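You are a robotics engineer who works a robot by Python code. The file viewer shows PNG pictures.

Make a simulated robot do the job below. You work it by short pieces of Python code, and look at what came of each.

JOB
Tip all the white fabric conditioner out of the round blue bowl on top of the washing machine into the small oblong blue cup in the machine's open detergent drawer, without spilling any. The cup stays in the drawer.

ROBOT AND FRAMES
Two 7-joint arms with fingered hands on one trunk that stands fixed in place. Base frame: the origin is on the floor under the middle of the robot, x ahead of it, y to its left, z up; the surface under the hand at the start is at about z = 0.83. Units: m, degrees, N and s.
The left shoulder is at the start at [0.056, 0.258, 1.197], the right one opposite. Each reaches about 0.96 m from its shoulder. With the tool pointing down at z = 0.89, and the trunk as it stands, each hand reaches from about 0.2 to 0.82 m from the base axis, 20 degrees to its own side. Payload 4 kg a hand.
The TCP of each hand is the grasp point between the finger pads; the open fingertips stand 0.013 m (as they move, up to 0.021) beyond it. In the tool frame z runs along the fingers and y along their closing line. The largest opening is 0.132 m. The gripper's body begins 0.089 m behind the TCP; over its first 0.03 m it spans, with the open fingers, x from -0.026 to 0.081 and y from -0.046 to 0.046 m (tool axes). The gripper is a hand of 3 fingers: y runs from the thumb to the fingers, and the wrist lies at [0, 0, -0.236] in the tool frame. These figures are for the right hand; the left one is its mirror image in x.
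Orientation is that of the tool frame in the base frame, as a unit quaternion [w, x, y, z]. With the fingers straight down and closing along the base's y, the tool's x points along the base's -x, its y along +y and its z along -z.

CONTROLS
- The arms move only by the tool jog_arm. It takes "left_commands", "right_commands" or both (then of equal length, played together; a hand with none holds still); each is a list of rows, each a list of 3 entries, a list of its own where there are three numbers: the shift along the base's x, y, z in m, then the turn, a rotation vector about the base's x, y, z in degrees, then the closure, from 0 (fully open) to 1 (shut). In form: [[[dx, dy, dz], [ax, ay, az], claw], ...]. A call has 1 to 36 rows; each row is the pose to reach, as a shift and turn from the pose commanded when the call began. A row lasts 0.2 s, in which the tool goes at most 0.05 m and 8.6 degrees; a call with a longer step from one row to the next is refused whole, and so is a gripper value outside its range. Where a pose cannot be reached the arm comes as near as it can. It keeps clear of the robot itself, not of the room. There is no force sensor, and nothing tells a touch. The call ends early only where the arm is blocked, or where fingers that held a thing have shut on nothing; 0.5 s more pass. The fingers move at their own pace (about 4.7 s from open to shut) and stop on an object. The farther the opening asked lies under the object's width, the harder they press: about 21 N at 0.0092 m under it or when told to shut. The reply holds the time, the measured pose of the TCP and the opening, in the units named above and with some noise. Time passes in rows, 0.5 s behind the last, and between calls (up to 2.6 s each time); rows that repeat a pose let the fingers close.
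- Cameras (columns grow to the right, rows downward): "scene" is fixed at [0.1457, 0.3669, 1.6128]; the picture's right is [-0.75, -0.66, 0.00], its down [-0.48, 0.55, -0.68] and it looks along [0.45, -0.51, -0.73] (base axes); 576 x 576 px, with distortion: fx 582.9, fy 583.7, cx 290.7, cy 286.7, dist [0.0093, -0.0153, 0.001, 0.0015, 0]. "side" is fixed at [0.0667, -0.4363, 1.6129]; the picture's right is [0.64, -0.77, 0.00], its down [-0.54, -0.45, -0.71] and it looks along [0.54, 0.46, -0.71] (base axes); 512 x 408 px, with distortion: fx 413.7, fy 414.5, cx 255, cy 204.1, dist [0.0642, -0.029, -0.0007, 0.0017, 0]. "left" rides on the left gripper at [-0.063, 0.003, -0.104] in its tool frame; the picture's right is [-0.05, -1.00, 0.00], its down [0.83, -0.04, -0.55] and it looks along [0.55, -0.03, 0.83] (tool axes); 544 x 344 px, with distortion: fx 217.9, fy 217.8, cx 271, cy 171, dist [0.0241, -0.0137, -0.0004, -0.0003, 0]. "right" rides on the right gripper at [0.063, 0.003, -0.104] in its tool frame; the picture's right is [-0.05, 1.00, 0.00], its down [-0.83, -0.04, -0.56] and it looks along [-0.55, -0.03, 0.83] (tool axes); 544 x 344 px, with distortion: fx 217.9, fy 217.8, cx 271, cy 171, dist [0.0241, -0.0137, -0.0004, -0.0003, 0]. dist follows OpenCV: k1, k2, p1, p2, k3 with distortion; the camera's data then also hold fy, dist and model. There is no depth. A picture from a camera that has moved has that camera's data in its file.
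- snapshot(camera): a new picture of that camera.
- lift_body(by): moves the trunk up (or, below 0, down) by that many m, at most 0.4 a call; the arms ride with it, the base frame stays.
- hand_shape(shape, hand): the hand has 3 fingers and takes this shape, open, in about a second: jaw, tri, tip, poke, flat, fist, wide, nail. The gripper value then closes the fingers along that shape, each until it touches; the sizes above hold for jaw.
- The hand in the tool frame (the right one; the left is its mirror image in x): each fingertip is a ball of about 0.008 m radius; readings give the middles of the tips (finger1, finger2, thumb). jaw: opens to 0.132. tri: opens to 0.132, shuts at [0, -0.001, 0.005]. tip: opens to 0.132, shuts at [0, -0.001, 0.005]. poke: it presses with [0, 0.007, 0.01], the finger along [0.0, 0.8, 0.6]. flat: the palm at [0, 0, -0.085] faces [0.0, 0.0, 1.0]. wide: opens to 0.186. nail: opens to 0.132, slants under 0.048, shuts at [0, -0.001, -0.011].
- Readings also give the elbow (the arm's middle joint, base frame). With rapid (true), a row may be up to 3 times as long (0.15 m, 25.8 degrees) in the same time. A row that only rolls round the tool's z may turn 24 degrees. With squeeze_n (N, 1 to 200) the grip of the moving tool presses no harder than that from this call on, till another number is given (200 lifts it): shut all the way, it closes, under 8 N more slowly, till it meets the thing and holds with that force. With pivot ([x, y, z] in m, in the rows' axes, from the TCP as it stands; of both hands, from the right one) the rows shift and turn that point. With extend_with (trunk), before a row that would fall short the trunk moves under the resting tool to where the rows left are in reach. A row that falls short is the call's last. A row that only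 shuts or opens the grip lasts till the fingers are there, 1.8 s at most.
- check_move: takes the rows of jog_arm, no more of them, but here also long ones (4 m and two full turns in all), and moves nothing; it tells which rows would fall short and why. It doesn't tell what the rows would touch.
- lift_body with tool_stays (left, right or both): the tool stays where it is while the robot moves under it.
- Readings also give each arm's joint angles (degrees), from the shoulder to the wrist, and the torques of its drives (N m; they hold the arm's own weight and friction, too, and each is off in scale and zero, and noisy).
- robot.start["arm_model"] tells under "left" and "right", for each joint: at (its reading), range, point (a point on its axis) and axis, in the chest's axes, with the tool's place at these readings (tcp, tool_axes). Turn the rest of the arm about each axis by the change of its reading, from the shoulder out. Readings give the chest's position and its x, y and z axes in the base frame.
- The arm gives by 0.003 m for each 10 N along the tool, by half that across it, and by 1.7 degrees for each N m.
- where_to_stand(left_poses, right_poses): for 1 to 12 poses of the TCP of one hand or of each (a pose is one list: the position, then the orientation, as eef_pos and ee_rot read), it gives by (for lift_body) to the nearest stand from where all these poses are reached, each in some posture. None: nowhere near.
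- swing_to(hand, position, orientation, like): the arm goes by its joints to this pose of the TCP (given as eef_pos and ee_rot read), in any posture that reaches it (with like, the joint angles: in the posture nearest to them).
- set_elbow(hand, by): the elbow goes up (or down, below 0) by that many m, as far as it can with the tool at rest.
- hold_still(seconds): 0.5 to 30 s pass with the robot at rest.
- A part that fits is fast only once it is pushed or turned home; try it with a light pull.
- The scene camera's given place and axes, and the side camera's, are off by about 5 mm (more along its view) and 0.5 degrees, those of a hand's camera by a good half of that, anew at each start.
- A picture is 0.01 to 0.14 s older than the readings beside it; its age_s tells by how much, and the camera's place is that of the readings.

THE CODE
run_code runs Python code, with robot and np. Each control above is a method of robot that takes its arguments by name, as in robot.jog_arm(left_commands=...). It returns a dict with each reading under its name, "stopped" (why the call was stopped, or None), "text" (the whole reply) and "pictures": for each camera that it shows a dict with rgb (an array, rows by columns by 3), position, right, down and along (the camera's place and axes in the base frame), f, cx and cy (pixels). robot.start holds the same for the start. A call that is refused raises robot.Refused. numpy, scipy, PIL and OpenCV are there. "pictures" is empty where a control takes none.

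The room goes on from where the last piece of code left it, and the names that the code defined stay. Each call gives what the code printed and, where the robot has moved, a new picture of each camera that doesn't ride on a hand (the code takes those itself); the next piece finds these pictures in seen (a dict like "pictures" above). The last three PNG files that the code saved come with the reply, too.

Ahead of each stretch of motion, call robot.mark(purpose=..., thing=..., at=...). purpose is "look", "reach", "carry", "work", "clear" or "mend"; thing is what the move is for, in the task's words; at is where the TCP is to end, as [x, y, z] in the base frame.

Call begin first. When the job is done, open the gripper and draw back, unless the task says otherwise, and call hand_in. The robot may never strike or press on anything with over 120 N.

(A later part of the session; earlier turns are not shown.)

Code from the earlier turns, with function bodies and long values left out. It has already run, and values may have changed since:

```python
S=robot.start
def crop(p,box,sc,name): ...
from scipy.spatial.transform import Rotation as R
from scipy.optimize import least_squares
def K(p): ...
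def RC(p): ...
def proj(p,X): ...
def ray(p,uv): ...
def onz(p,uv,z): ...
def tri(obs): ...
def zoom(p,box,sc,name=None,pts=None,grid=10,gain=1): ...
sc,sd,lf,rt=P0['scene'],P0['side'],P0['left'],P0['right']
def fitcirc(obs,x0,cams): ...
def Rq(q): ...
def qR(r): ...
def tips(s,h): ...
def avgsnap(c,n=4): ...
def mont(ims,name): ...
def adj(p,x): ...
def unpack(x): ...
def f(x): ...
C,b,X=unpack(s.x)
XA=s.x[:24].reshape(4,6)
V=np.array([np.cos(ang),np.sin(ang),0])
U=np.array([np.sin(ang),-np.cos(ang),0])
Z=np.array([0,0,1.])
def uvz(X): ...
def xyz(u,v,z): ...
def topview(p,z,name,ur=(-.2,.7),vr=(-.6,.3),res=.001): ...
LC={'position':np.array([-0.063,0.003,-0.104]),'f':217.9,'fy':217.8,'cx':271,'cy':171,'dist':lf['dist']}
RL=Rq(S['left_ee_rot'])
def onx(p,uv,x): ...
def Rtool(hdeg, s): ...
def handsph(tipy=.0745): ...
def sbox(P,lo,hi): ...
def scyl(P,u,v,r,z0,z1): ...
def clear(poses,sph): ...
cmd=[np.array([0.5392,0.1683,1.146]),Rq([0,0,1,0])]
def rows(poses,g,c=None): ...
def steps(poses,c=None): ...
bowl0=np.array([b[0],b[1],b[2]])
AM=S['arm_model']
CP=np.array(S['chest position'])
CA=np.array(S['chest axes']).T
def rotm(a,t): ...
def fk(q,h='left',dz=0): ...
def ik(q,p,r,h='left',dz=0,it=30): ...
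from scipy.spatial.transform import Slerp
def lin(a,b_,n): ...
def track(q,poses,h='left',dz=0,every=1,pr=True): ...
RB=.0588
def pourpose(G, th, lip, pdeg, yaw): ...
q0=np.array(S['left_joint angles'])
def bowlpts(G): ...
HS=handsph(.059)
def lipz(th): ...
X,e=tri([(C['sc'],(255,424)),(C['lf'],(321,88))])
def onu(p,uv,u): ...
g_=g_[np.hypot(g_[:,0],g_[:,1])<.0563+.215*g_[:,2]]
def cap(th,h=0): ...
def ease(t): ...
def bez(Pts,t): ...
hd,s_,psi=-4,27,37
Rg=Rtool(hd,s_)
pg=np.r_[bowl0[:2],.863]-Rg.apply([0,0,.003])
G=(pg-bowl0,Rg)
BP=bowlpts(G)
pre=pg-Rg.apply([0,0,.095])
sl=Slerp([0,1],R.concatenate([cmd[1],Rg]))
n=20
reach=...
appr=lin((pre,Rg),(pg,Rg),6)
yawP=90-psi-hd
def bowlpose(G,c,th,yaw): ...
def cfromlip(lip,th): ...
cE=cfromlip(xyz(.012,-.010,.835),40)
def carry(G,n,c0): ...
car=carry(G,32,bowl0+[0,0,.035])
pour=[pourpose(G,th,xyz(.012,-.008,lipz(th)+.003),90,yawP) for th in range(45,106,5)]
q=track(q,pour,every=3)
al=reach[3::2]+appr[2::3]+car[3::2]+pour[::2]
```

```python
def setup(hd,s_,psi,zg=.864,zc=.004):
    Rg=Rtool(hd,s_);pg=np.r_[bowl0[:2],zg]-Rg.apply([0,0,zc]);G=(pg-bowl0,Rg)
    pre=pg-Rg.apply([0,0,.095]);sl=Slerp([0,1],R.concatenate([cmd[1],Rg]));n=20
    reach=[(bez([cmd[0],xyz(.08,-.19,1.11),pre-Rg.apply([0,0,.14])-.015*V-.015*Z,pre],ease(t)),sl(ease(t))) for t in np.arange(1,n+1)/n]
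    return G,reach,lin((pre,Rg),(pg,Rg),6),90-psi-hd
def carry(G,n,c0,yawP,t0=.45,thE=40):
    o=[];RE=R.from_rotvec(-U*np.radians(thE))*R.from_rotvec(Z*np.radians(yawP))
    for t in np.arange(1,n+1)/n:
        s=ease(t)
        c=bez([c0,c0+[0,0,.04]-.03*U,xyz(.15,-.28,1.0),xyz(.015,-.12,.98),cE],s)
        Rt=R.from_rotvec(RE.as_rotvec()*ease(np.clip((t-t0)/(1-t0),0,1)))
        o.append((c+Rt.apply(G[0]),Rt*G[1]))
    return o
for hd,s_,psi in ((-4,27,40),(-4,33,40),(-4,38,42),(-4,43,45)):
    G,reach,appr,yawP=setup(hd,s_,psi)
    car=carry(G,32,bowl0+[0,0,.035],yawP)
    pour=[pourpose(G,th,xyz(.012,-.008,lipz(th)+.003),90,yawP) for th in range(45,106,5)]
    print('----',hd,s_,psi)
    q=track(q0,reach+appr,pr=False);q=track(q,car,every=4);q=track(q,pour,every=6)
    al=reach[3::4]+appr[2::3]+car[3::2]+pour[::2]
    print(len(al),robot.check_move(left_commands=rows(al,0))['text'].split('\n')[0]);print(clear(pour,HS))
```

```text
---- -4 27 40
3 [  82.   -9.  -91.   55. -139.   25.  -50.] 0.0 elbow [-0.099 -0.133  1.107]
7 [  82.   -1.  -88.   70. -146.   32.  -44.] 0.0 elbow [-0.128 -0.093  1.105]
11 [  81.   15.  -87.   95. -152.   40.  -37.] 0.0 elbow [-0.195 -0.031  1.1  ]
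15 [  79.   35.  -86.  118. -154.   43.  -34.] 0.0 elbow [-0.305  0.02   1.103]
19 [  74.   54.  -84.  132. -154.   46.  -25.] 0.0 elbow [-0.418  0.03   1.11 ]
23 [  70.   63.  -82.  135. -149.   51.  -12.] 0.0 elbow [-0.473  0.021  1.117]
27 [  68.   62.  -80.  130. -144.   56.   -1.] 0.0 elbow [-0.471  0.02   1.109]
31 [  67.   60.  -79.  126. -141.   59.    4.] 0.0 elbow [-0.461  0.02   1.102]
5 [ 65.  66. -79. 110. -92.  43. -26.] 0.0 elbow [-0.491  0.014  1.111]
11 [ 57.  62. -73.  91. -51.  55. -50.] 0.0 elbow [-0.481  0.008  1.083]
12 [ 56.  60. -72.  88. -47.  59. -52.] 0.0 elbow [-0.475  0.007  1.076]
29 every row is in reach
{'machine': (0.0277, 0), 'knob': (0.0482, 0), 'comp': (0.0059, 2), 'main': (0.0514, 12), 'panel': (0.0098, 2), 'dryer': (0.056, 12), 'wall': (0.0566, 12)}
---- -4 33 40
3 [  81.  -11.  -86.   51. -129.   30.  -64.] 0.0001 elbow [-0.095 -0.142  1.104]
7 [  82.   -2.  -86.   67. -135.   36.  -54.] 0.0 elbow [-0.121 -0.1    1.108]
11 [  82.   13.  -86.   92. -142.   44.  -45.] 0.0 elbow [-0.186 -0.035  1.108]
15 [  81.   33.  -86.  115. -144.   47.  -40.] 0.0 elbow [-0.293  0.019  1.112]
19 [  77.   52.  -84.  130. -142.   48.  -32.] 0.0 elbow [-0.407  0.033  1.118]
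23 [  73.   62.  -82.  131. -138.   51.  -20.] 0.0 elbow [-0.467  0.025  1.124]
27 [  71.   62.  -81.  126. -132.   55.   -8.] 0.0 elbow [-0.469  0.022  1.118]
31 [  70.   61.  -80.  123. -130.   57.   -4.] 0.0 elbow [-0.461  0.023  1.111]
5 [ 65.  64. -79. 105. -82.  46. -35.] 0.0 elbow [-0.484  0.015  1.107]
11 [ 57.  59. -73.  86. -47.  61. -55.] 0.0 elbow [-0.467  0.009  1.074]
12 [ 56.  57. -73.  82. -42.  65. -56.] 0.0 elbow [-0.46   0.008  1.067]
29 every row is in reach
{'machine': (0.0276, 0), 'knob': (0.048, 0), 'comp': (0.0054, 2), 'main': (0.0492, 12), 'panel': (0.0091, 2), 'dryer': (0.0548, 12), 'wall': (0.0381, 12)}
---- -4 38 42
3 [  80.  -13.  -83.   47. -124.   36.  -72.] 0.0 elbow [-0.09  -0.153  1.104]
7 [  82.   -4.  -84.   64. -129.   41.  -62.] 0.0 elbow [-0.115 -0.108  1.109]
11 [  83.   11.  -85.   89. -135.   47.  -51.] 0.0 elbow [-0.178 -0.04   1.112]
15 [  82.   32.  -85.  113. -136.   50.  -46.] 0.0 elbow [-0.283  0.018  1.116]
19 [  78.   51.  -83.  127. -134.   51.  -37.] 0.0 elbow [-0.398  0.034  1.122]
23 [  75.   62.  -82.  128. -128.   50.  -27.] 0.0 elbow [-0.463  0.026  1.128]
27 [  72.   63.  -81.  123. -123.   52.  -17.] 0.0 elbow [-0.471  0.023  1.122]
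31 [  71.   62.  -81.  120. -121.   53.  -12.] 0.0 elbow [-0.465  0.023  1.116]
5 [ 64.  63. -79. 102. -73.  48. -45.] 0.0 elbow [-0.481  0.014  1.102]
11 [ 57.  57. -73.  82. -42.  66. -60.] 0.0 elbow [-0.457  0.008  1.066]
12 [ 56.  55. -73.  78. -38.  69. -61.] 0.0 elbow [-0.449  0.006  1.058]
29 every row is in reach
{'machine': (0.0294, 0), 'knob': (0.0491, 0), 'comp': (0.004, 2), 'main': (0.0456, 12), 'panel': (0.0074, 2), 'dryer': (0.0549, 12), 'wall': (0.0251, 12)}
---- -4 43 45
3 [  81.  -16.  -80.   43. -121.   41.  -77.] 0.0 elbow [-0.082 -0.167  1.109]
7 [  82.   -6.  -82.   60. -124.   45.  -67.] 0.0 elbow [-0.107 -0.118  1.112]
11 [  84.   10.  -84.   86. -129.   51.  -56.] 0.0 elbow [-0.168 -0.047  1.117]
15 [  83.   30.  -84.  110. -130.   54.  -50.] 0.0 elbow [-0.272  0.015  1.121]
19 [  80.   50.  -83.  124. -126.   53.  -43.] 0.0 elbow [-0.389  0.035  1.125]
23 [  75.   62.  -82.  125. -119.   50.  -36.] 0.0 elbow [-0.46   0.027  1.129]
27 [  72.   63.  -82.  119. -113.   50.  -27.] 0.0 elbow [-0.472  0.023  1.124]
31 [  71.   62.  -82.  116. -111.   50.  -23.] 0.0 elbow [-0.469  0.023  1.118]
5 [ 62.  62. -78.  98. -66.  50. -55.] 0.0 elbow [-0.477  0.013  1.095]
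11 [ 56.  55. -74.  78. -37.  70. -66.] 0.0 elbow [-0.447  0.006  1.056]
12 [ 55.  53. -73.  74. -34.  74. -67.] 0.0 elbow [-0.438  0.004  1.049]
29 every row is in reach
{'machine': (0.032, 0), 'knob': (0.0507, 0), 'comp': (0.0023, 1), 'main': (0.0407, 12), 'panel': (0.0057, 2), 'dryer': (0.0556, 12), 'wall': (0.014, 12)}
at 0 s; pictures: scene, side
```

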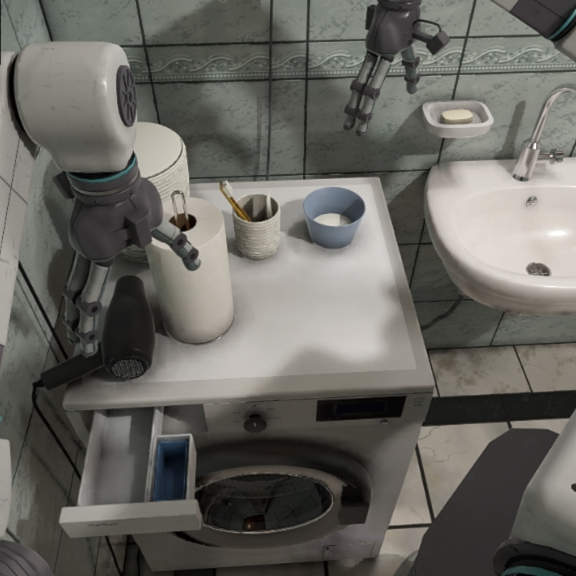

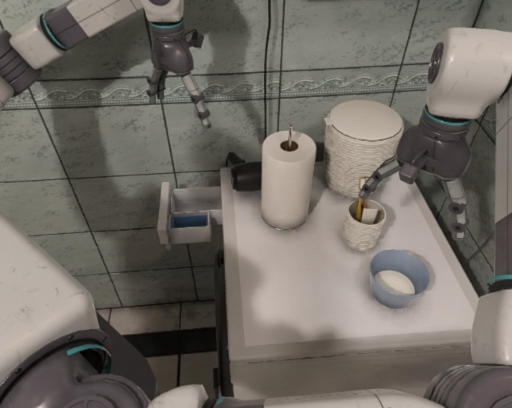

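```python
def finger(k):
    th=np.radians(np.array([32,22,12])*(1-k)+np.array([8,-22,-50])*k);L=[.056,.031,.0215]
    J=[np.array([.0285,-.0925])]
    for t,l in zip(th,L):J.append(J[-1]+l*np.array([np.sin(t),np.cos(t)]))
    o=[]
    for i in range(3):
        for t in np.linspace(0,1,11):o.append([*(J[i]*(1-t)+J[i+1]*t),[.0095,.0088,.0082][i],i+t])
    return np.array(o)
def sdb(P):
    r=np.hypot(*(P[:,:2]-bowl0[:2]).T);a=np.array([.0435,.83]);b_=np.array([RB,.9017]);Q=np.c_[r,P[:,2]]
    t=np.clip((Q-a)@(b_-a)/((b_-a)@(b_-a)),0,1);return np.linalg.norm(Q-a-t[:,None]*(b_-a),axis=1)
for s_ in (28,31):
  for zc in (.004,.008,.012,.016):
    Rg=Rtool(-4,s_);pg=np.r_[bowl0[:2],.859]-Rg.apply([0,0,zc]);out=[]
    for x,sg in((-.012,1),(0,-1),(.012,1)):
        for k in np.arange(0,.5,.005):
            F=finger(k);P=pg+Rg.apply(np.c_[x+0*F[:,0],sg*F[:,0],F[:,1]]);d=sdb(P)-F[:,2]
            if k==0:d0=d.min()
            if d.min()<0:break
        i=d.argmin();w=Rtool(-4,0).inv().apply(P[i]-bowl0)
        out.append('open %.4f k %.2f at %.1f ang %.0f jointgap %.4f|'%(d0,k,F[i,3],np.degrees(np.arctan2(w[2],abs(w[1]))),d[10]))
    print(s_,zc,*out)
```

```text
28 0.004 open 0.0021 k 0.12 at 0.9 ang -38 jointgap 0.0001| open 0.0078 k 0.25 at 2.6 ang -2 jointgap 0.0028| open 0.0133 k 0.29 at 3.0 ang -0 jointgap 0.0077|
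28 0.008 open 0.0039 k 0.16 at 1.5 ang -24 jointgap 0.0009| open 0.0097 k 0.24 at 2.8 ang -2 jointgap 0.0047| open 0.0147 k 0.29 at 3.0 ang -4 jointgap 0.0097|
28 0.012 open 0.0058 k 0.19 at 1.7 ang -22 jointgap 0.0019| open 0.0110 k 0.24 at 3.0 ang -2 jointgap 0.0066| open 0.0160 k 0.29 at 3.0 ang -7 jointgap 0.0118|
28 0.016 open 0.0074 k 0.20 at 2.7 ang -6 jointgap 0.0035| open 0.0124 k 0.24 at 3.0 ang -6 jointgap 0.0086| open 0.0174 k 0.29 at 3.0 ang -11 jointgap 0.0139|
31 0.004 open 0.0002 k 0.02 at 0.8 ang -40 jointgap 0.0009| open 0.0064 k 0.24 at 1.7 ang -20 jointgap 0.0019| open 0.0126 k 0.29 at 3.0 ang -1 jointgap 0.0068|
31 0.008 open 0.0022 k 0.12 at 0.9 ang -39 jointgap 0.0002| open 0.0082 k 0.24 at 2.7 ang -4 jointgap 0.0034| open 0.0140 k 0.29 at 3.0 ang -4 jointgap 0.0087|
31 0.012 open 0.0041 k 0.17 at 1.6 ang -23 jointgap 0.0008| open 0.0100 k 0.24 at 2.9 ang -4 jointgap 0.0052| open 0.0154 k 0.29 at 3.0 ang -8 jointgap 0.0106|
31 0.016 open 0.0060 k 0.19 at 1.7 ang -24 jointgap 0.0019| open 0.0114 k 0.24 at 3.0 ang -5 jointgap 0.0071| open 0.0167 k 0.29 at 3.0 ang -11 jointgap 0.0126|
at 0 s; pictures: none, as the robot has not moved
```

```python
hd,s_,psi=-4,28,39
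G,reach,appr,yawP=setup(hd,s_,psi,zg=.859,zc=.009)
pg,Rg=appr[-1]
print(steps(reach),clear(reach+appr,handsph()))
LOG=[]
def go(poses,g,**kw):
    global cmd
    r=robot.jog_arm(left_commands=rows(poses,g),**kw);LOG.append(r)
    cmd=[np.array(poses[-1][0]),poses[-1][1]]
    print('stopped',r['stopped'],'| err',np.array(r['left_eef_pos'])-cmd[0],(Rq(r['left_ee_rot'])*cmd[1].inv()).as_rotvec(degrees=True).round(2))
    print('\n'.join(l for l in r['text'].split('\n') if not l.startswith('right')))
    return r
ck=robot.check_move(left_commands=rows(reach+appr,0))['text'];print(ck)
if ck.startswith('every'):
    robot.mark(purpose='reach',thing='round blue bowl',at=[float(a) for a in pg])
    r=go(reach,0)
    L1=robot.snapshot(camera='left')['pictures']['left']
    a=np.linspace(0,2*np.pi,36,endpoint=False);RIM0=bowl0+RB*np.c_[np.cos(a),np.sin(a),0*a]
    zoom(L1,(0,0,544,344),2,'a.png',pts=proj(L1,RIM0),grid=0,gain=1.2)
```

```text
(np.float64(0.041545451431551764), np.float64(5.791693910838312)) {'machine': (0.0113, 25), 'roll': (0.0728, 10), 'tcup': (0.0175, 23), 'brush': (0.0415, 22), 'rhand': (0.0785, 14)}
every row is in reach
left fingertips at the last pose, as now bent (base frame): [[0.71, -0.284, 0.873], [0.703, -0.276, 0.852], [0.594, -0.377, 0.863]]
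stopped None | err [-0.0009  0.0018  0.0005] [-0.06  0.17  0.13]
clock: 5.1
left_eef_pos: [0.593, -0.2611, 0.9083]
left_ee_rot: [0.468, 0.354, 0.781, -0.214]
left_finger_gap: 0.132
left_shape: jaw
left_fingertips: [[-0.0118, 0.0739, 0.0047], [0.0118, 0.0744, 0.0051], [0.0005, -0.0746, 0.0038]]
left_joint angles: [83.8, 5.1, -92.3, 81.7, -150.7, 35.2, -34.3]
left_joint torques: [18.0, -0.51, 11.25, 2.25, 0.54, -0.33, -0.38]
left_elbow: [0.3863, 0.2573, 1.1121]
left joints allow a turn about the tool's z of: [210.0, -160.0]
trunk travel left (down, up): [-0.23, 0.231]
chest position: [0.0217, -0.0023, 1.2018]
chest axes: [[0.9899, 0.0002, -0.1421], [0.0, 1.0, 0.0018], [0.1421, -0.0018, 0.9899]]
at 5 s; pictures: scene, side, a.png
```

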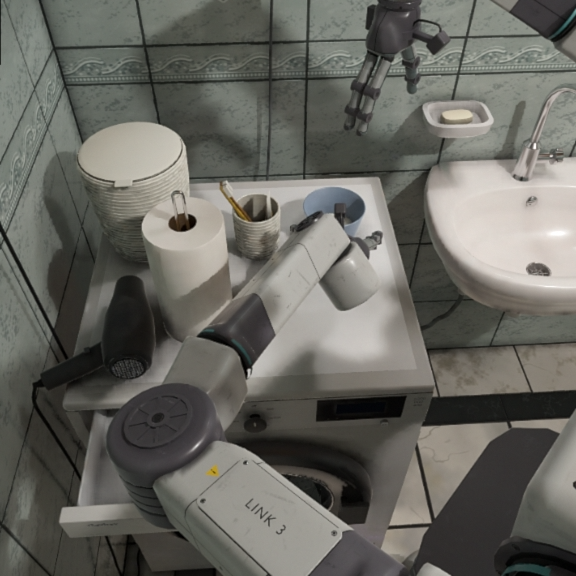

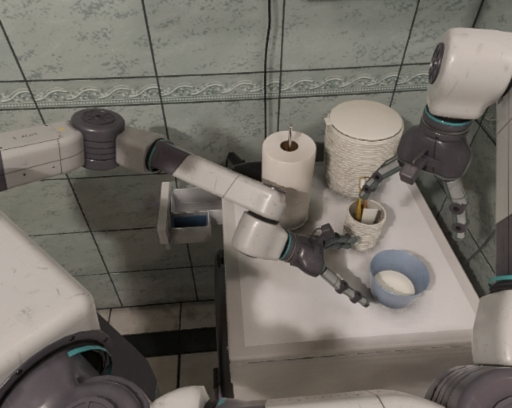

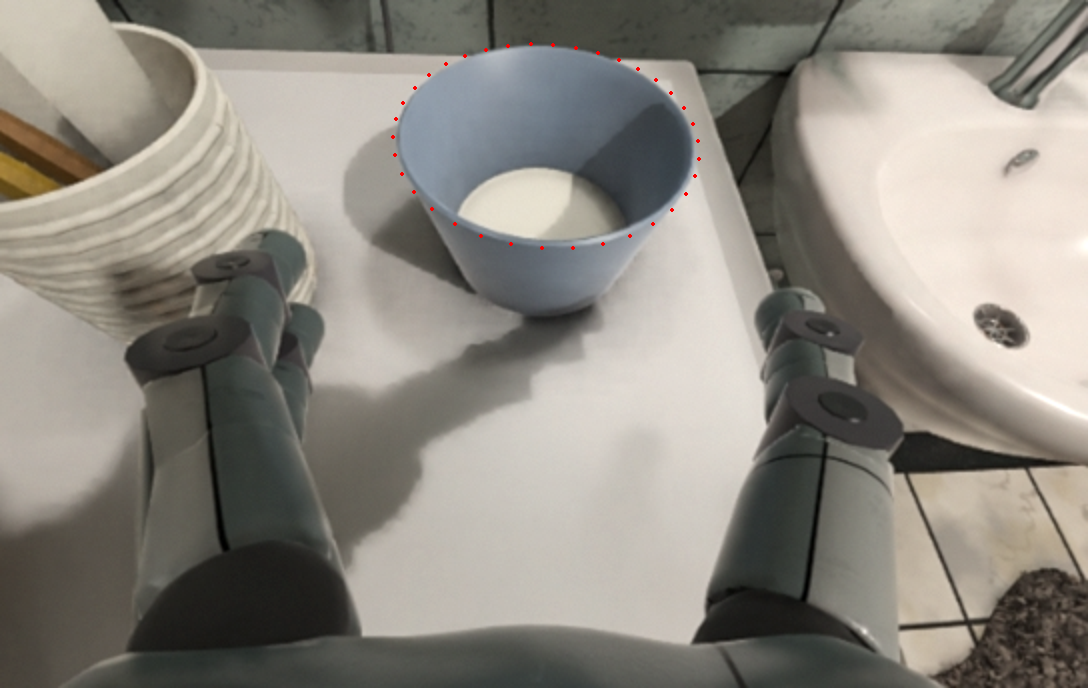

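```python
from scipy.ndimage import map_coordinates
XT=np.r_[RL.inv().apply(XA[2,:3]),RL.inv().apply(XA[2,3:])]  # left cam correction in tool frame
def lcam(p,rot): return adj(p,np.r_[rot.apply(XT[:3]),rot.apply(XT[3:])])
def blue_edge(p,uv,w=7,thr=8):
    a=p['rgb'].astype(float);ch=(a[...,2]-a[...,0])/(a.sum(-1)+30)*400;o=[]
    tg=np.roll(uv,-1,0)-np.roll(uv,1,0);nn=np.c_[tg[:,1],-tg[:,0]];nn/=np.linalg.norm(nn,axis=1)[:,None]
    if ((uv-uv.mean(0))*nn).sum()<0:nn=-nn
    ts=np.arange(-w,w+.01,.25)
    for q,n in zip(uv,nn):
        P=q+ts[:,None]*n
        if P.min()<1 or P[:,0].max()>a.shape[1]-2 or P[:,1].max()>a.shape[0]-2:continue
        v=map_coordinates(ch,[P[:,1],P[:,0]],order=1);hi,lo=v[:6].mean(),v[-6:].mean()
        if hi-lo<thr or lo>12:continue
        i=np.where(v>(hi+lo)/2)[0].max();o.append(P[i]+.125*n)
    return np.array(o)
L1c=lcam(L1,Rg);ed=blue_edge(L1,proj(L1c,RIM0))
print(len(ed))
zoom(L1,(185,10,360,170),6,'a.png',pts=np.r_[ed],gain=1.2)
zoom(L1,(185,10,360,170),6,'b.png',pts=proj(L1c,RIM0),gain=1.2)
for z in (.898,.9,.902):
    X=onz(L1c,np.r_[ed,[(278,123.5)]],z)
    s=least_squares(lambda x:np.linalg.norm(X[:,:2]-x[:2],axis=1)-x[2],[.65,-.33,.06]);print(z,s.x,np.std(s.fun))
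```

```text
29
0.898 [ 0.6571 -0.3382  0.0608] 0.0009108870494340621
0.9 [ 0.6553 -0.336   0.0597] 0.0008953172282017871
0.902 [ 0.6535 -0.3339  0.0587] 0.0008797474069696032
at 5 s; pictures: a.png, b.png
```

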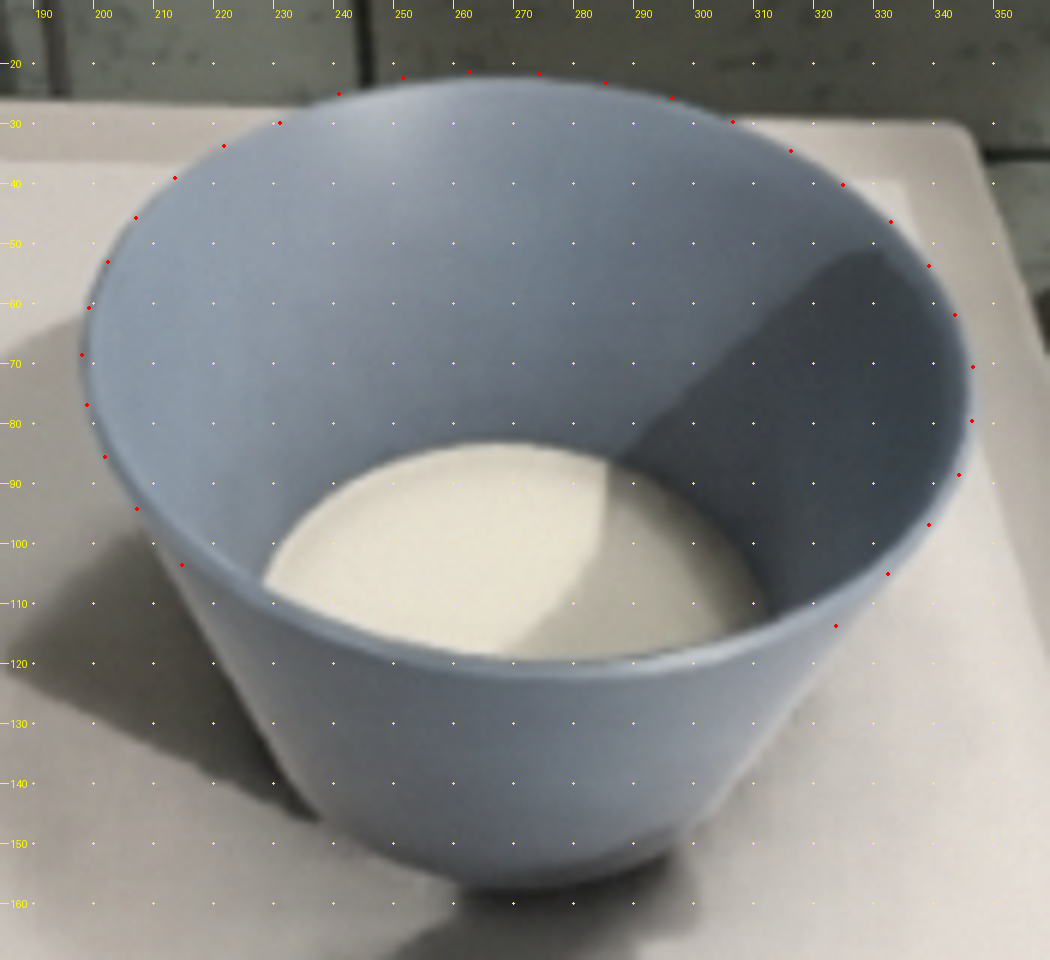

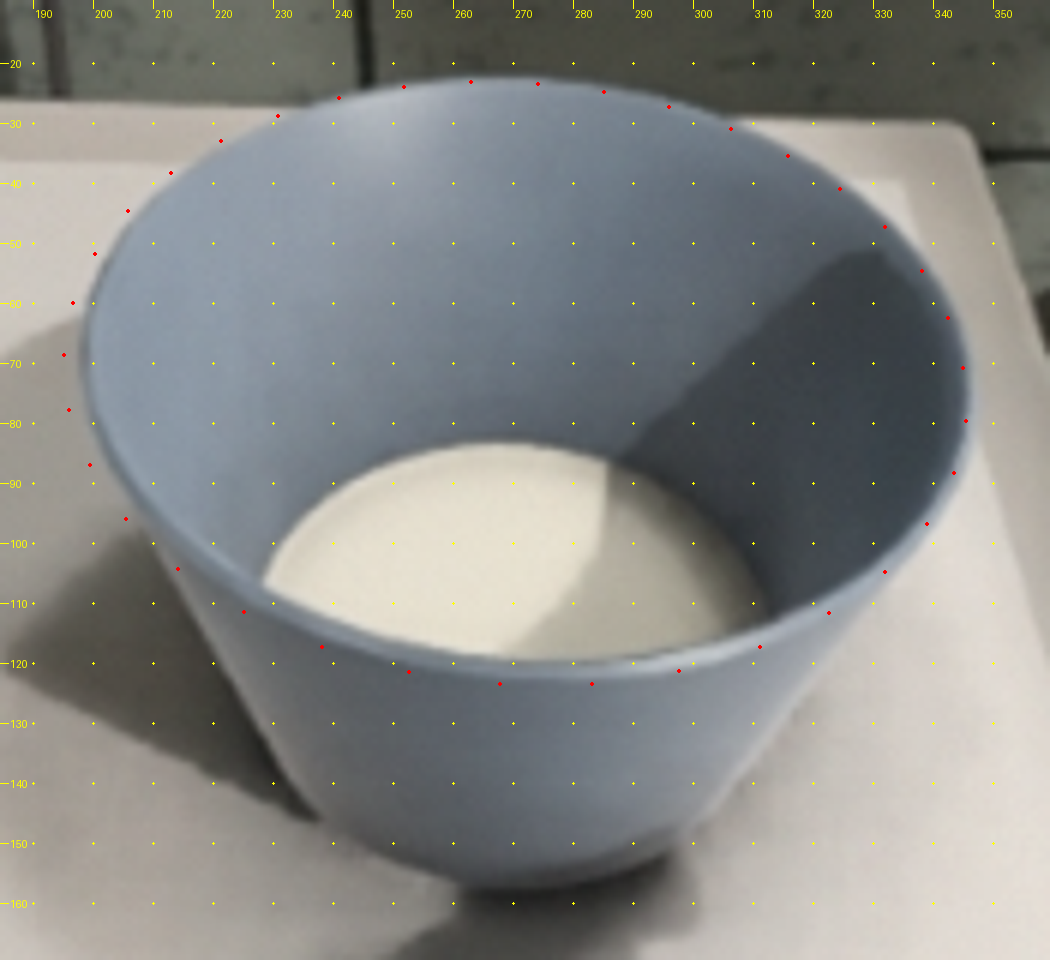

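```python
pg=pg+np.array([.0005,-.002,0])
p0=cmd[0].copy()
ap=[(p0+(pg-p0)*ease(t),Rg) for t in np.arange(1,9)/8]
r=go(ap+[(pg,Rg)],[0]*8+[1],squeeze_n=14)
L2=robot.snapshot(camera='left')['pictures']['left'];R2=robot.snapshot(camera='right')['pictures']['right']
zoom(L2,(0,0,544,344),2,'a.png',pts=proj(lcam(L2,Rg),RIM0),grid=0,gain=1.2)
zoom(R2,(200,40,380,200),5,'b.png',pts=proj(adj(R2,XA[3]),RIM0),grid=0,gain=1.2)
```

```text
stopped None | err [-0.0024  0.0007  0.0025] [0.12 0.19 0.07]
clock: 10.1
left_eef_pos: [0.6471, -0.3275, 0.8657]
left_ee_rot: [0.467, 0.355, 0.781, -0.213]
left_finger_gap: 0.0966
left_shape: jaw
left_fingertips: [[-0.0123, 0.0582, 0.0058], [0.0116, 0.0522, 0.0054], [-0.0004, -0.0592, 0.0041]]
left_joint angles: [82.2, -11.7, -96.8, 50.6, -140.3, 21.2, -44.2]
left_joint torques: [18.93, -0.83, 9.81, 2.47, 0.53, -0.65, -0.32]
left_elbow: [0.3697, 0.1574, 1.1052]
left joints allow a turn about the tool's z of: [170.0, -140.0]
trunk travel left (down, up): [-0.23, 0.231]
chest position: [0.0218, -0.0032, 1.202]
chest axes: [[0.9898, 0.0003, -0.1423], [0.0, 1.0, 0.0023], [0.1423, -0.0023, 0.9898]]
at 10 s; pictures: scene, side, a.png, b.png
```

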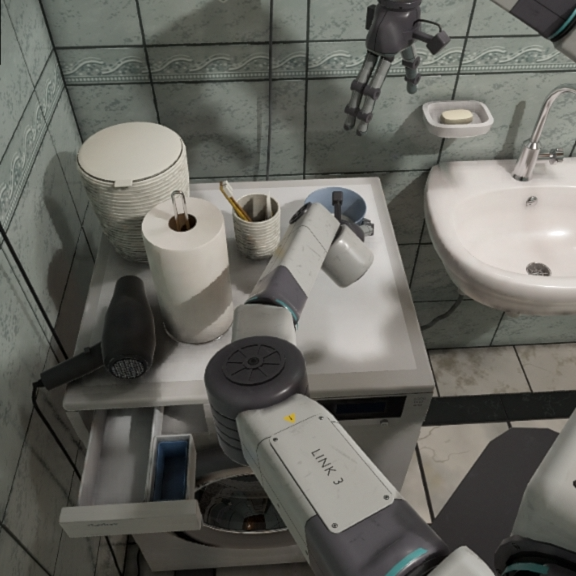

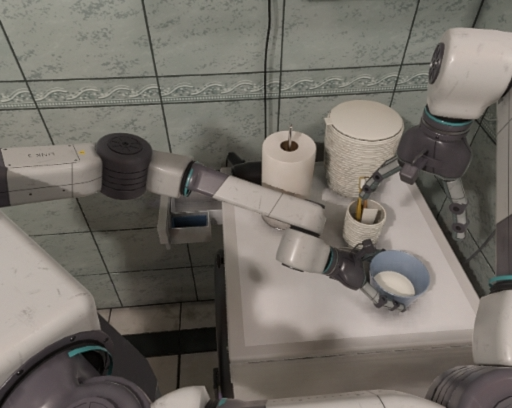

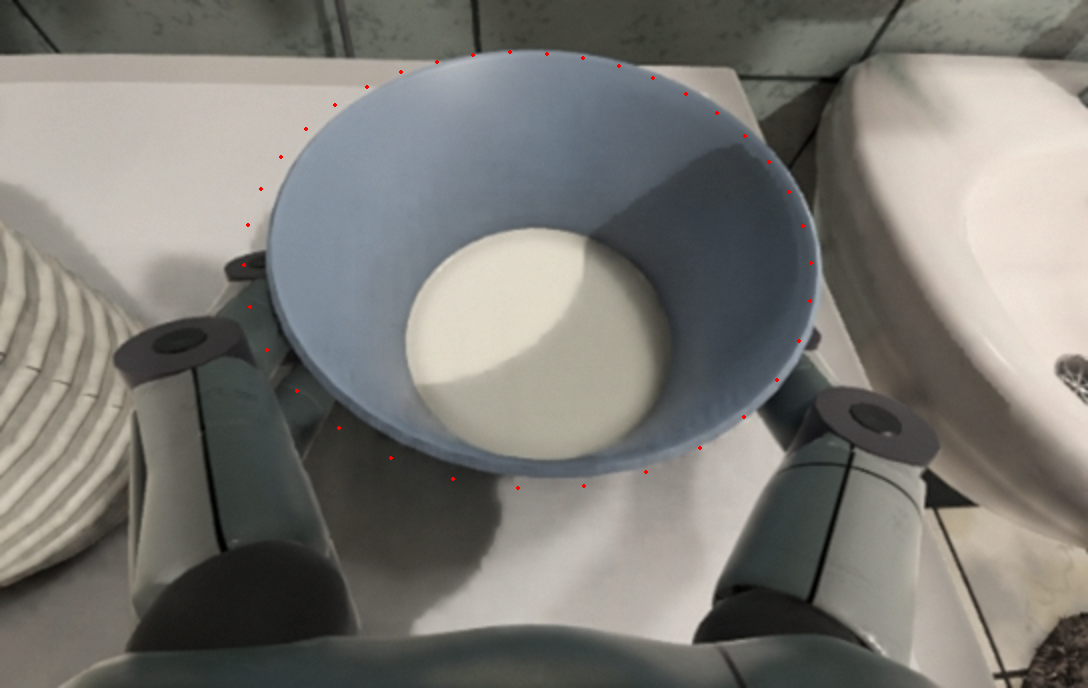

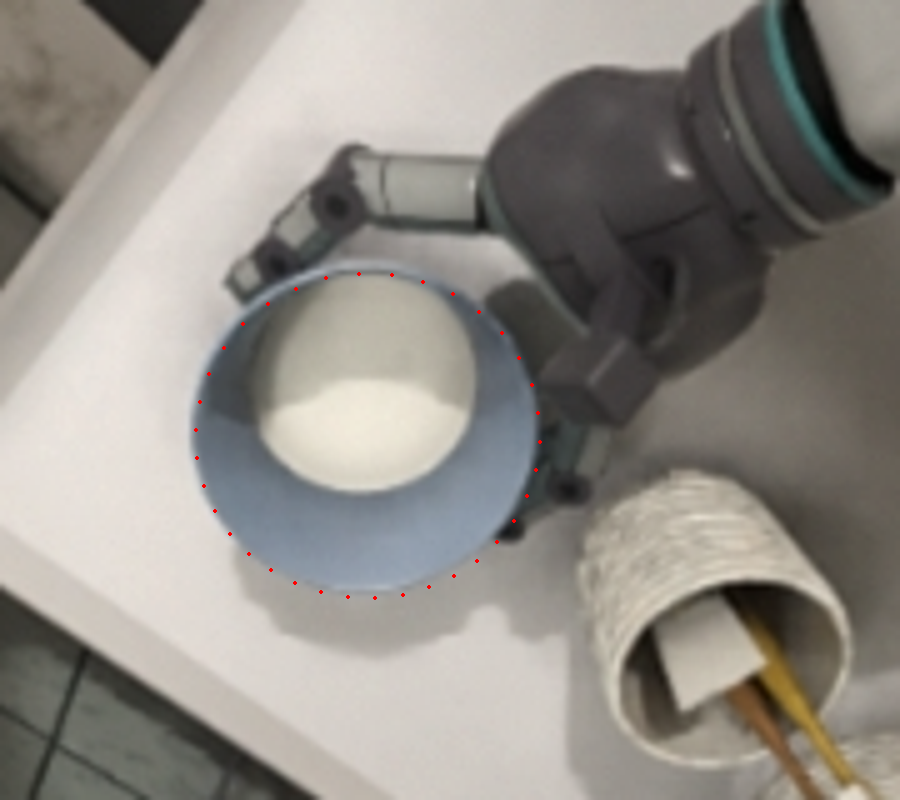

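```python
robot.mark(purpose='carry',thing='round blue bowl with the fabric conditioner',at=[float(a) for a in xyz(.007,-.085,.86)])
lift=[(pg+ease(t)*.04*Z-ease(t)**2*.012*U,Rg) for t in np.arange(1,7)/6]
r=go(lift,1)
L3=robot.snapshot(camera='left')['pictures']['left'];R3=robot.snapshot(camera='right')['pictures']['right']
e2=blue_edge(L2,proj(lcam(L2,Rg),RIM0+[-.001,-.003,0]),w=10)
zoom(L3,(0,0,544,344),2,'a.png',pts=e2,grid=0,gain=1.2)
```

```text
stopped None | err [-0.0011  0.0006  0.0014] [-0.02  0.26  0.11]
clock: 11.6
left_eef_pos: [0.6399, -0.3191, 0.9046]
left_ee_rot: [0.467, 0.354, 0.781, -0.214]
left_finger_gap: 0.0966
left_shape: jaw
left_fingertips: [[-0.0123, 0.0582, 0.0058], [0.0116, 0.0522, 0.0054], [-0.0004, -0.0592, 0.0041]]
left_joint angles: [85.6, -7.5, -94.7, 59.6, -140.3, 26.5, -42.5]
left_joint torques: [19.8, -1.37, 10.69, 1.43, 0.59, -0.61, -0.38]
left_elbow: [0.3813, 0.1814, 1.123]
left joints allow a turn about the tool's z of: [90.0, -150.0]
trunk travel left (down, up): [-0.23, 0.231]
chest position: [0.0217, -0.003, 1.202]
chest axes: [[0.9898, 0.0003, -0.1423], [0.0, 1.0, 0.0021], [0.1423, -0.0021, 0.9898]]
at 12 s; pictures: scene, side, a.png
```

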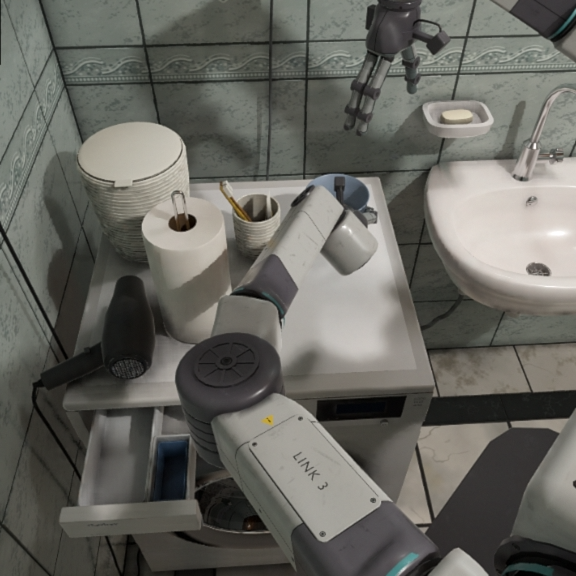

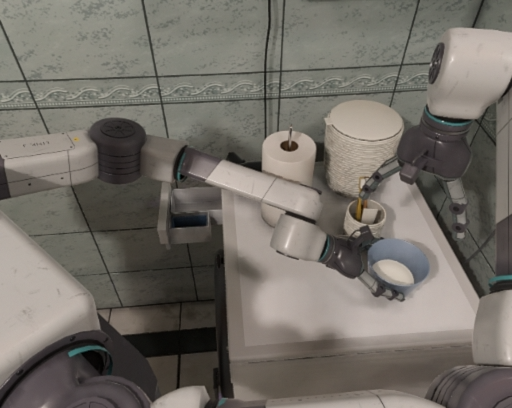

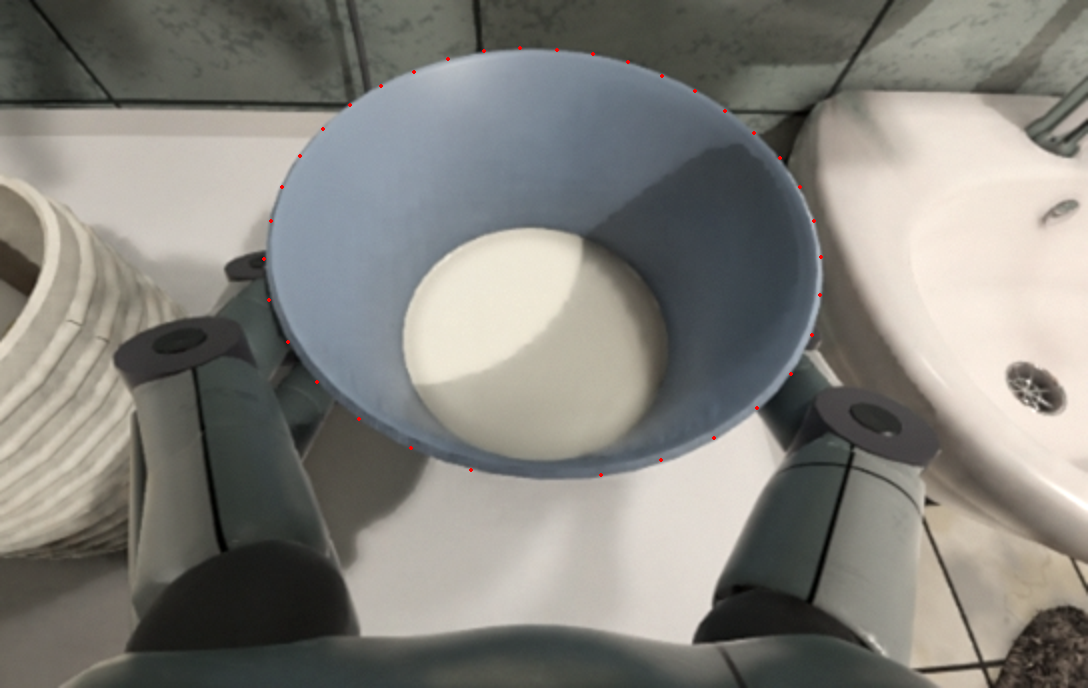

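```python
def nrm(a): return np.array(a)/np.linalg.norm(a)
# left camera in the tool frame: mean over readings
def camtool(p,r):
    Rm=Rq(r['left_ee_rot']).inv();return np.r_[Rm.apply(p['position']-np.array(r['left_eef_pos'])),Rm.apply(p['right']),Rm.apply(p['down']),Rm.apply(p['along'])]
ct=np.array([camtool(lf,S),camtool(L1,LOG[0]),camtool(L2,LOG[1]),camtool(L3,LOG[2])]+[camtool(x['pictures']['left'],x) for x in LOG if 'left' in x['pictures']]);print(ct)
m=ct.mean(0);Ux,_,Vt=np.linalg.svd(m[3:].reshape(3,3));Q=Ux@Vt
LC.update(right=Q[0],down=Q[1],along=Q[2]);LCc=adj(LC,XT);print(XT)
def fitrim(cam,ed,x0,rad):
    def f(x):
        n=R.from_rotvec([0,x[3],x[4]]).apply(n0);d=ray(cam,ed);t=((x[:3]-cam['position'])@n)/(d@n)
        return (np.linalg.norm(cam['position']+d*t[:,None]-x[:3],axis=1)-rad)/t*.1
    s=least_squares(f,np.r_[x0,0,0],loss='soft_l1',f_scale=.0004);return s.x[:3],R.from_rotvec([0,*s.x[3:]]).apply(n0),np.std(s.fun)
def circ(c,n,rad,k=72):
    e1=nrm(np.cross(n,[0,1,0.]));e2_=np.cross(n,e1);a=np.linspace(0,2*np.pi,k,endpoint=False)
    return c+rad*(np.cos(a)[:,None]*e1+np.sin(a)[:,None]*e2_)
n0=Rg.inv().apply(Z);c0=Rg.inv().apply(bowl0+[-.001,-.003,0]-np.array(LOG[1]['left_eef_pos']));print('prior',c0,n0)
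for Lx in (L2,L3):
  ed=blue_edge(Lx,proj(LCc,circ(c0,n0,RB)),w=9)
  for cam in (LC,LCc):
    for rad in (.058,.0588):
        c,n,e=fitrim(cam,ed,c0,rad);print(rad,c,Rg.apply(n),round(e,5),'world',np.array(LOG[1]['left_eef_pos'])+Rg.apply(c))
cT,nT,_=fitrim(LCc,ed,c0,.0585)
def world(r,P): return np.array(r['left_eef_pos'])+Rq(r['left_ee_rot']).apply(P)
W=np.r_[world(r,circ(cT,nT,.0585,36)),tips(r,'left')]
mont([zoom(seen['side'],(340,220,445,315),7,pts=proj(C['sd'],W),grid=0,gain=1.2),zoom(R3,(220,60,340,175),6,pts=proj(adj(R3,XA[3]),W),grid=0,gain=1.2)],'a.png')
```

```text
[[-0.0635  0.0028 -0.1057 -0.0511 -0.9987 -0.0016  0.8305 -0.0416 -0.5556  0.5548 -0.0298  0.8315]
 [-0.0639  0.0029 -0.1018 -0.0517 -0.9986 -0.0006  0.8309 -0.0426 -0.555   0.5542 -0.0291  0.8319]
 [-0.0629  0.0039 -0.1024 -0.053  -0.9986 -0.001   0.8315 -0.0437 -0.554   0.5531 -0.0302  0.8326]
 [-0.064   0.0026 -0.1056 -0.0499 -0.9987  0.0018  0.8314 -0.0426 -0.5541  0.5534 -0.0261  0.8325]]
[-0.0012 -0.0014 -0.0029  0.0015  0.     -0.0009]
prior [-0.0364 -0.0005 -0.0083] [-0.8829  0.     -0.4695]
0.058 [-0.035   0.0002 -0.0079] [-0.007   0.017   0.9998] 0.00036 world [ 0.6535 -0.3346  0.9003]
0.0588 [-0.0346  0.0001 -0.0065] [-0.007   0.017   0.9998] 0.00036 world [ 0.6541 -0.3353  0.8994]
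0.058 [-0.0362 -0.0013 -0.0108] [-0.0059  0.0179  0.9998] 0.00036 world [ 0.651  -0.334   0.9027]
0.0588 [-0.0358 -0.0014 -0.0095] [-0.0059  0.0179  0.9998] 0.00036 world [ 0.6516 -0.3348  0.9018]
0.058 [-0.0352  0.0002 -0.008 ] [-0.0084  0.0179  0.9998] 0.0003 world [ 0.6535 -0.3345  0.9005]
0.0588 [-0.0348  0.0002 -0.0067] [-0.0084  0.0179  0.9998] 0.0003 world [ 0.6541 -0.3353  0.8996]
0.058 [-0.0364 -0.0013 -0.0109] [-0.0073  0.0188  0.9998] 0.0003 world [ 0.651  -0.334   0.9029]
0.0588 [-0.036  -0.0013 -0.0096] [-0.0073  0.0188  0.9998] 0.0003 world [ 0.6516 -0.3348  0.902 ]
at 12 s; pictures: a.png
```

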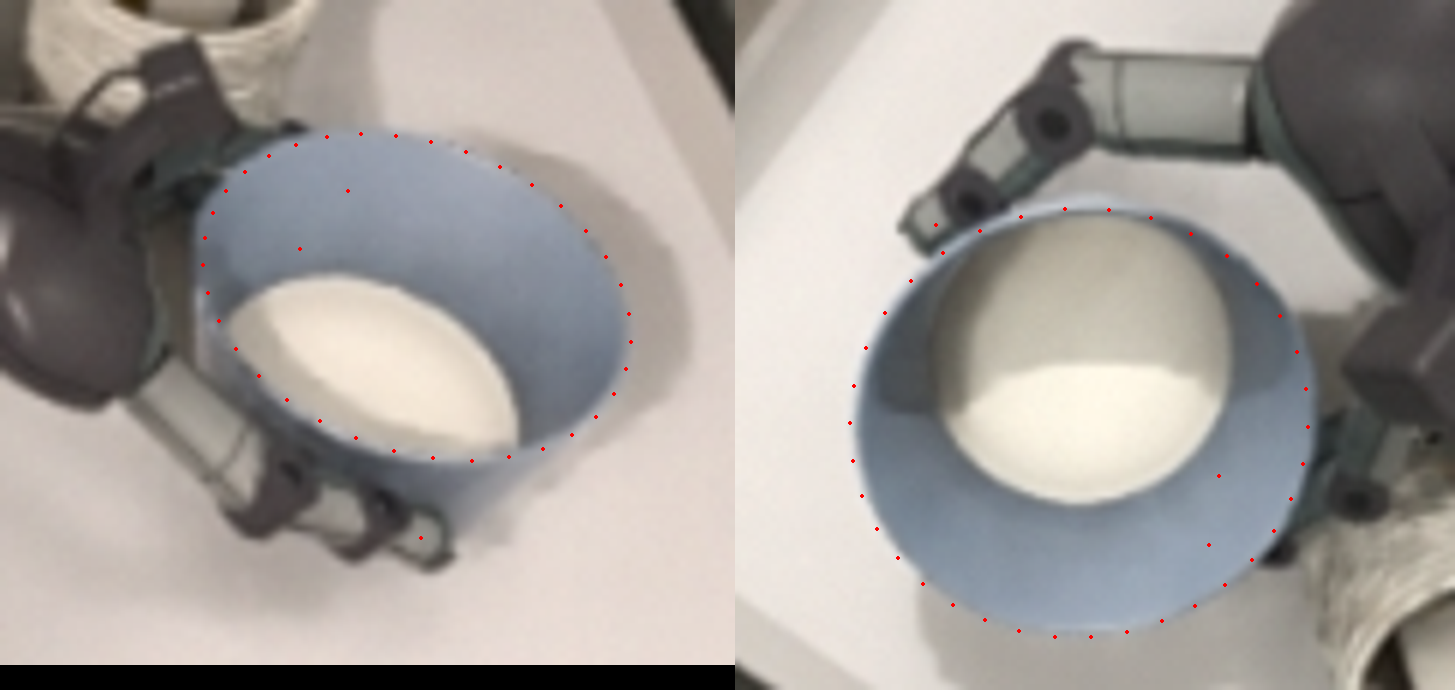

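```python
cT=np.array([-.0357,-.0008,-.009]);RB=.0585
nW=Rg.apply(nT);Rfix=R.from_rotvec(np.cross(nW,Z)*.7)
Rg2=Rfix*Rg;G=(-Rg2.apply(cT),Rg2);BP=bowlpts(G)
def handsph2():
    o=[]
    for x,sg,ty in((.012,1,.0522),(-.012,1,.0582),(0,-1,.0592)):
        J=np.array([[.028,-.092],[.062-.5*(.058-ty),-.047],[ty+.003,-.016],[ty,.0055]])
        for i in range(3):
            for t in np.linspace(0,1,5): 
                p=J[i]*(1-t)+J[i+1]*t;o.append([x,sg*p[0],p[1],.012 if i<2 else .012-.002*t])
    return np.r_[o,handsph()[45:]]
HS=handsph2()
def armclear(q,poses):
    o={}
    for i,(p,r_) in enumerate(poses):
        q,e,_=ik(q,p,r_);_,_,Ps,As=fk(q)
        sp=[[*(Ps[5]*(1-t)+Ps[4]*t+.07*(1-t*t)*As[5]),.048] for t in np.linspace(0,1,7)]+[[*(Ps[3]+k*As[3]),.07] for k in(-.03,.03)]
        for k,v in clear([(np.zeros(3),R.identity())],np.array(sp)).items():
            if v[0]<o.get(k,(9,))[0]:o[k]=(v[0],i)
    return o,np.round(q)
psi=37;yawP=90-psi-hd
thE=36;cE=cfromlip(xyz(.012,-.010,.848),thE)
cnow=cmd[0]+Rg.apply(cT)
def carry(G,n,c0,yawP,t0=.42,thE=40):
    o=[];RE=R.from_rotvec(-U*np.radians(thE))*R.from_rotvec(Z*np.radians(yawP))
    for t in np.arange(1,n+1)/n:
        s=ease(t)
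        c=bez([c0,c0+[0,0,.02]-.09*U,xyz(.15,-.28,.99),xyz(.015,-.12,.98),cE],s)
        Rt=R.from_rotvec(RE.as_rotvec()*ease(np.clip((t-t0)/(1-t0),0,1)))*R.from_rotvec(-Rfix.as_rotvec()*(1-s))
        o.append((c+Rt.apply(G[0]),Rt*G[1]))
    return o
car=carry(G,32,cnow,yawP,thE=thE)
pour=[pourpose(G,th,xyz(.012,-.009,lipz(th)+.003),90,yawP) for th in range(40,106,5)]
print(steps(car));print(clear(car,HS),clear(car,BP),sep='\n');print(clear(pour,HS),clear(pour,BP),sep='\n')
print(armclear(r['left_joint angles'],car+pour))
track(r['left_joint angles'],car+pour,every=4)
print(robot.check_move(left_commands=rows(car+pour[3::3],1))['text'])
print(robot.check_move(left_commands=rows(car[2::3]+pour[1::2]+pour[::-3]+car[::-3]+[(pg,Rg)],1))['text'])
```

```text
(np.float64(0.029637038363265516), np.float64(5.375889971959177))
{'machine': (0.0427, 31), 'knob': (0.064, 31), 'comp': (0.0406, 31), 'main': (0.0767, 31), 'panel': (0.0282, 31), 'roll': (0.0837, 15), 'tcup': (0.0294, 0), 'brush': (0.0532, 0), 'rhand': (0.0796, 0)}
{'machine': (0.0268, 31), 'knob': (0.0211, 31), 'comp': (0.0298, 31), 'main': (0.0686, 31), 'panel': (0.0409, 31), 'roll': (0.0872, 16), 'tcup': (0.0465, 3), 'brush': (0.0705, 4), 'dryer': (0.0751, 31)}
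{'machine': (0.0325, 0), 'knob': (0.051, 0), 'comp': (0.0144, 3), 'main': (0.0537, 13), 'panel': (0.0097, 3), 'dryer': (0.0556, 13), 'wall': (0.049, 13)}
{'machine': (0.0195, 13), 'knob': (0.0082, 2), 'comp': (0.0083, 3), 'main': (0.0383, 8), 'panel': (0.0275, 3), 'dryer': (0.0401, 13)}
({'roll': (0.0651, 0), 'hook': (0.1085, 0), 'rhand': (0.0716, 0), 'wall': (0.0459, 45), 'panel': (0.1085, 45)}, array([ 61.,  60., -77.,  86., -45.,  62., -51.]))
3 [  85.   -6.  -95.   63. -142.   27.  -41.] 0.0 elbow [-0.108 -0.113  1.122]
7 [  85.    4.  -93.   80. -149.   35.  -35.] 0.0 elbow [-0.143 -0.07   1.119]
11 [  84.   18.  -92.  102. -153.   42.  -31.] 0.0 elbow [-0.21  -0.016  1.119]
15 [  83.   37.  -92.  122. -155.   45.  -27.] 0.0 elbow [-0.31   0.027  1.124]
19 [  80.   53.  -90.  134. -154.   51.  -18.] 0.0 elbow [-0.409  0.035  1.129]
23 [  78.   61.  -88.  136. -149.   57.   -7.] 0.0 elbow [-0.456  0.029  1.132]
27 [  75.   60.  -86.  131. -143.   63.    3.] 0.0 elbow [-0.452  0.028  1.125]
31 [  75.   58.  -85.  128. -141.   66.    8.] 0.0 elbow [-0.441  0.029  1.118]
35 [  73.   63.  -85.  118. -116.   49.   -6.] 0.0 elbow [-0.47   0.024  1.123]
39 [ 69.  65. -83. 106. -81.  46. -30.] 0.0 elbow [-0.485  0.018  1.12 ]
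43 [ 64.  63. -79.  93. -55.  55. -47.] 0.0 elbow [-0.478  0.015  1.1  ]
45 [ 61.  60. -77.  86. -45.  62. -51.] 0.0 elbow [-0.467  0.014  1.087]
every row is in reach
left fingertips at the last pose, as now bent (base frame): [[0.49, 0.199, 0.828], [0.475, 0.188, 0.845], [0.555, 0.139, 0.905]]
every row is in reach
left fingertips at the last pose, as now bent (base frame): [[0.699, -0.298, 0.872], [0.687, -0.292, 0.852], [0.606, -0.369, 0.863]]
at 12 s; pictures: scene, side
```

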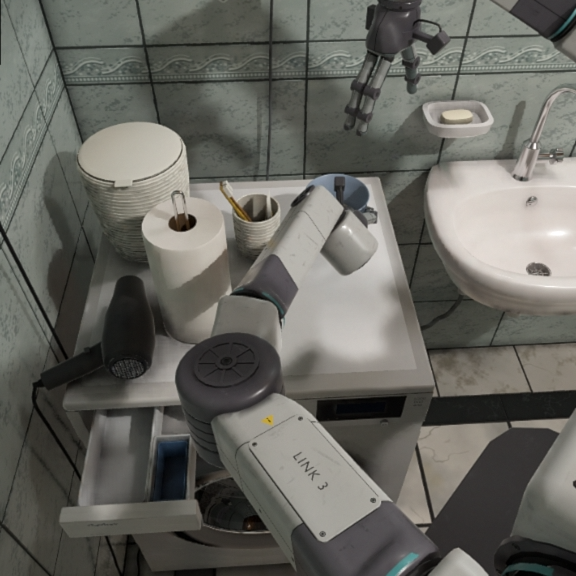

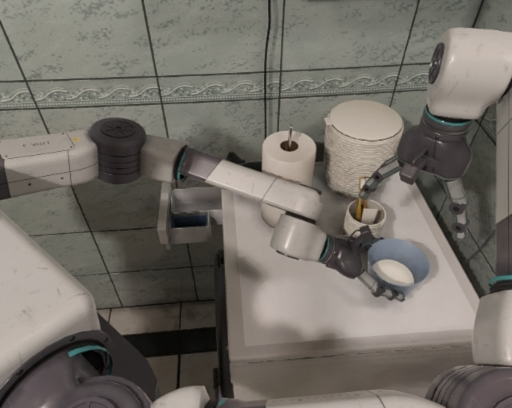

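```python
robot.mark(purpose='carry',thing='round blue bowl with the fabric conditioner',at=[float(a) for a in car[-1][0]])
r=go(car,1)
def rect(u,v,z,k=8):
    cs=[xyz(-u,-v,z),xyz(u,-v,z),xyz(u,v,z),xyz(-u,v,z)]
    return np.array([cs[i]*(1-t)+cs[(i+1)%4]*t for i in range(4) for t in np.arange(k)/k])
CUP=np.r_[rect(.0457,.0212,.781),rect(.052,.0275,.7885)]
def wcam(p,rot,pic):
    q=dict(LCc);q['position']=p+rot.apply(LCc['position']);q['rgb']=pic['rgb']
    for k in('right','down','along'):q[k]=rot.apply(LCc[k])
    return q
L4=robot.snapshot(camera='left')['pictures']['left']
w4=wcam(cmd[0],cmd[1],L4);pose4=list(cmd)
zoom(L4,(0,0,544,344),2,'a.png',pts=np.r_[proj(w4,CUP),e2],grid=0,gain=1.3)
```

```text
stopped None | err [-0.0005  0.0017  0.0015] [-0.03  0.19  0.  ]
clock: 18.9
left_eef_pos: [0.4822, 0.1358, 0.8591]
left_ee_rot: [0.281, -0.159, 0.936, -0.139]
left_finger_gap: 0.0966
left_shape: jaw
left_fingertips: [[-0.0115, 0.059, 0.0055], [0.0114, 0.0532, 0.0059], [-0.0004, -0.0592, 0.0041]]
left_joint angles: [75.1, 58.8, -85.2, 129.2, -140.5, 65.9, 7.9]
left_joint torques: [11.33, 4.48, 9.72, 2.86, 0.35, -0.23, -0.31]
left_elbow: [0.2453, 0.5319, 1.1234]
left joints allow a turn about the tool's z of: [230.0, -220.0]
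trunk travel left (down, up): [-0.23, 0.231]
chest position: [0.0211, -0.0005, 1.2002]
chest axes: [[0.9899, 0.0, -0.1419], [0.0, 1.0, 0.0003], [0.1419, -0.0003, 0.9899]]
at 19 s; pictures: scene, side, a.png
```

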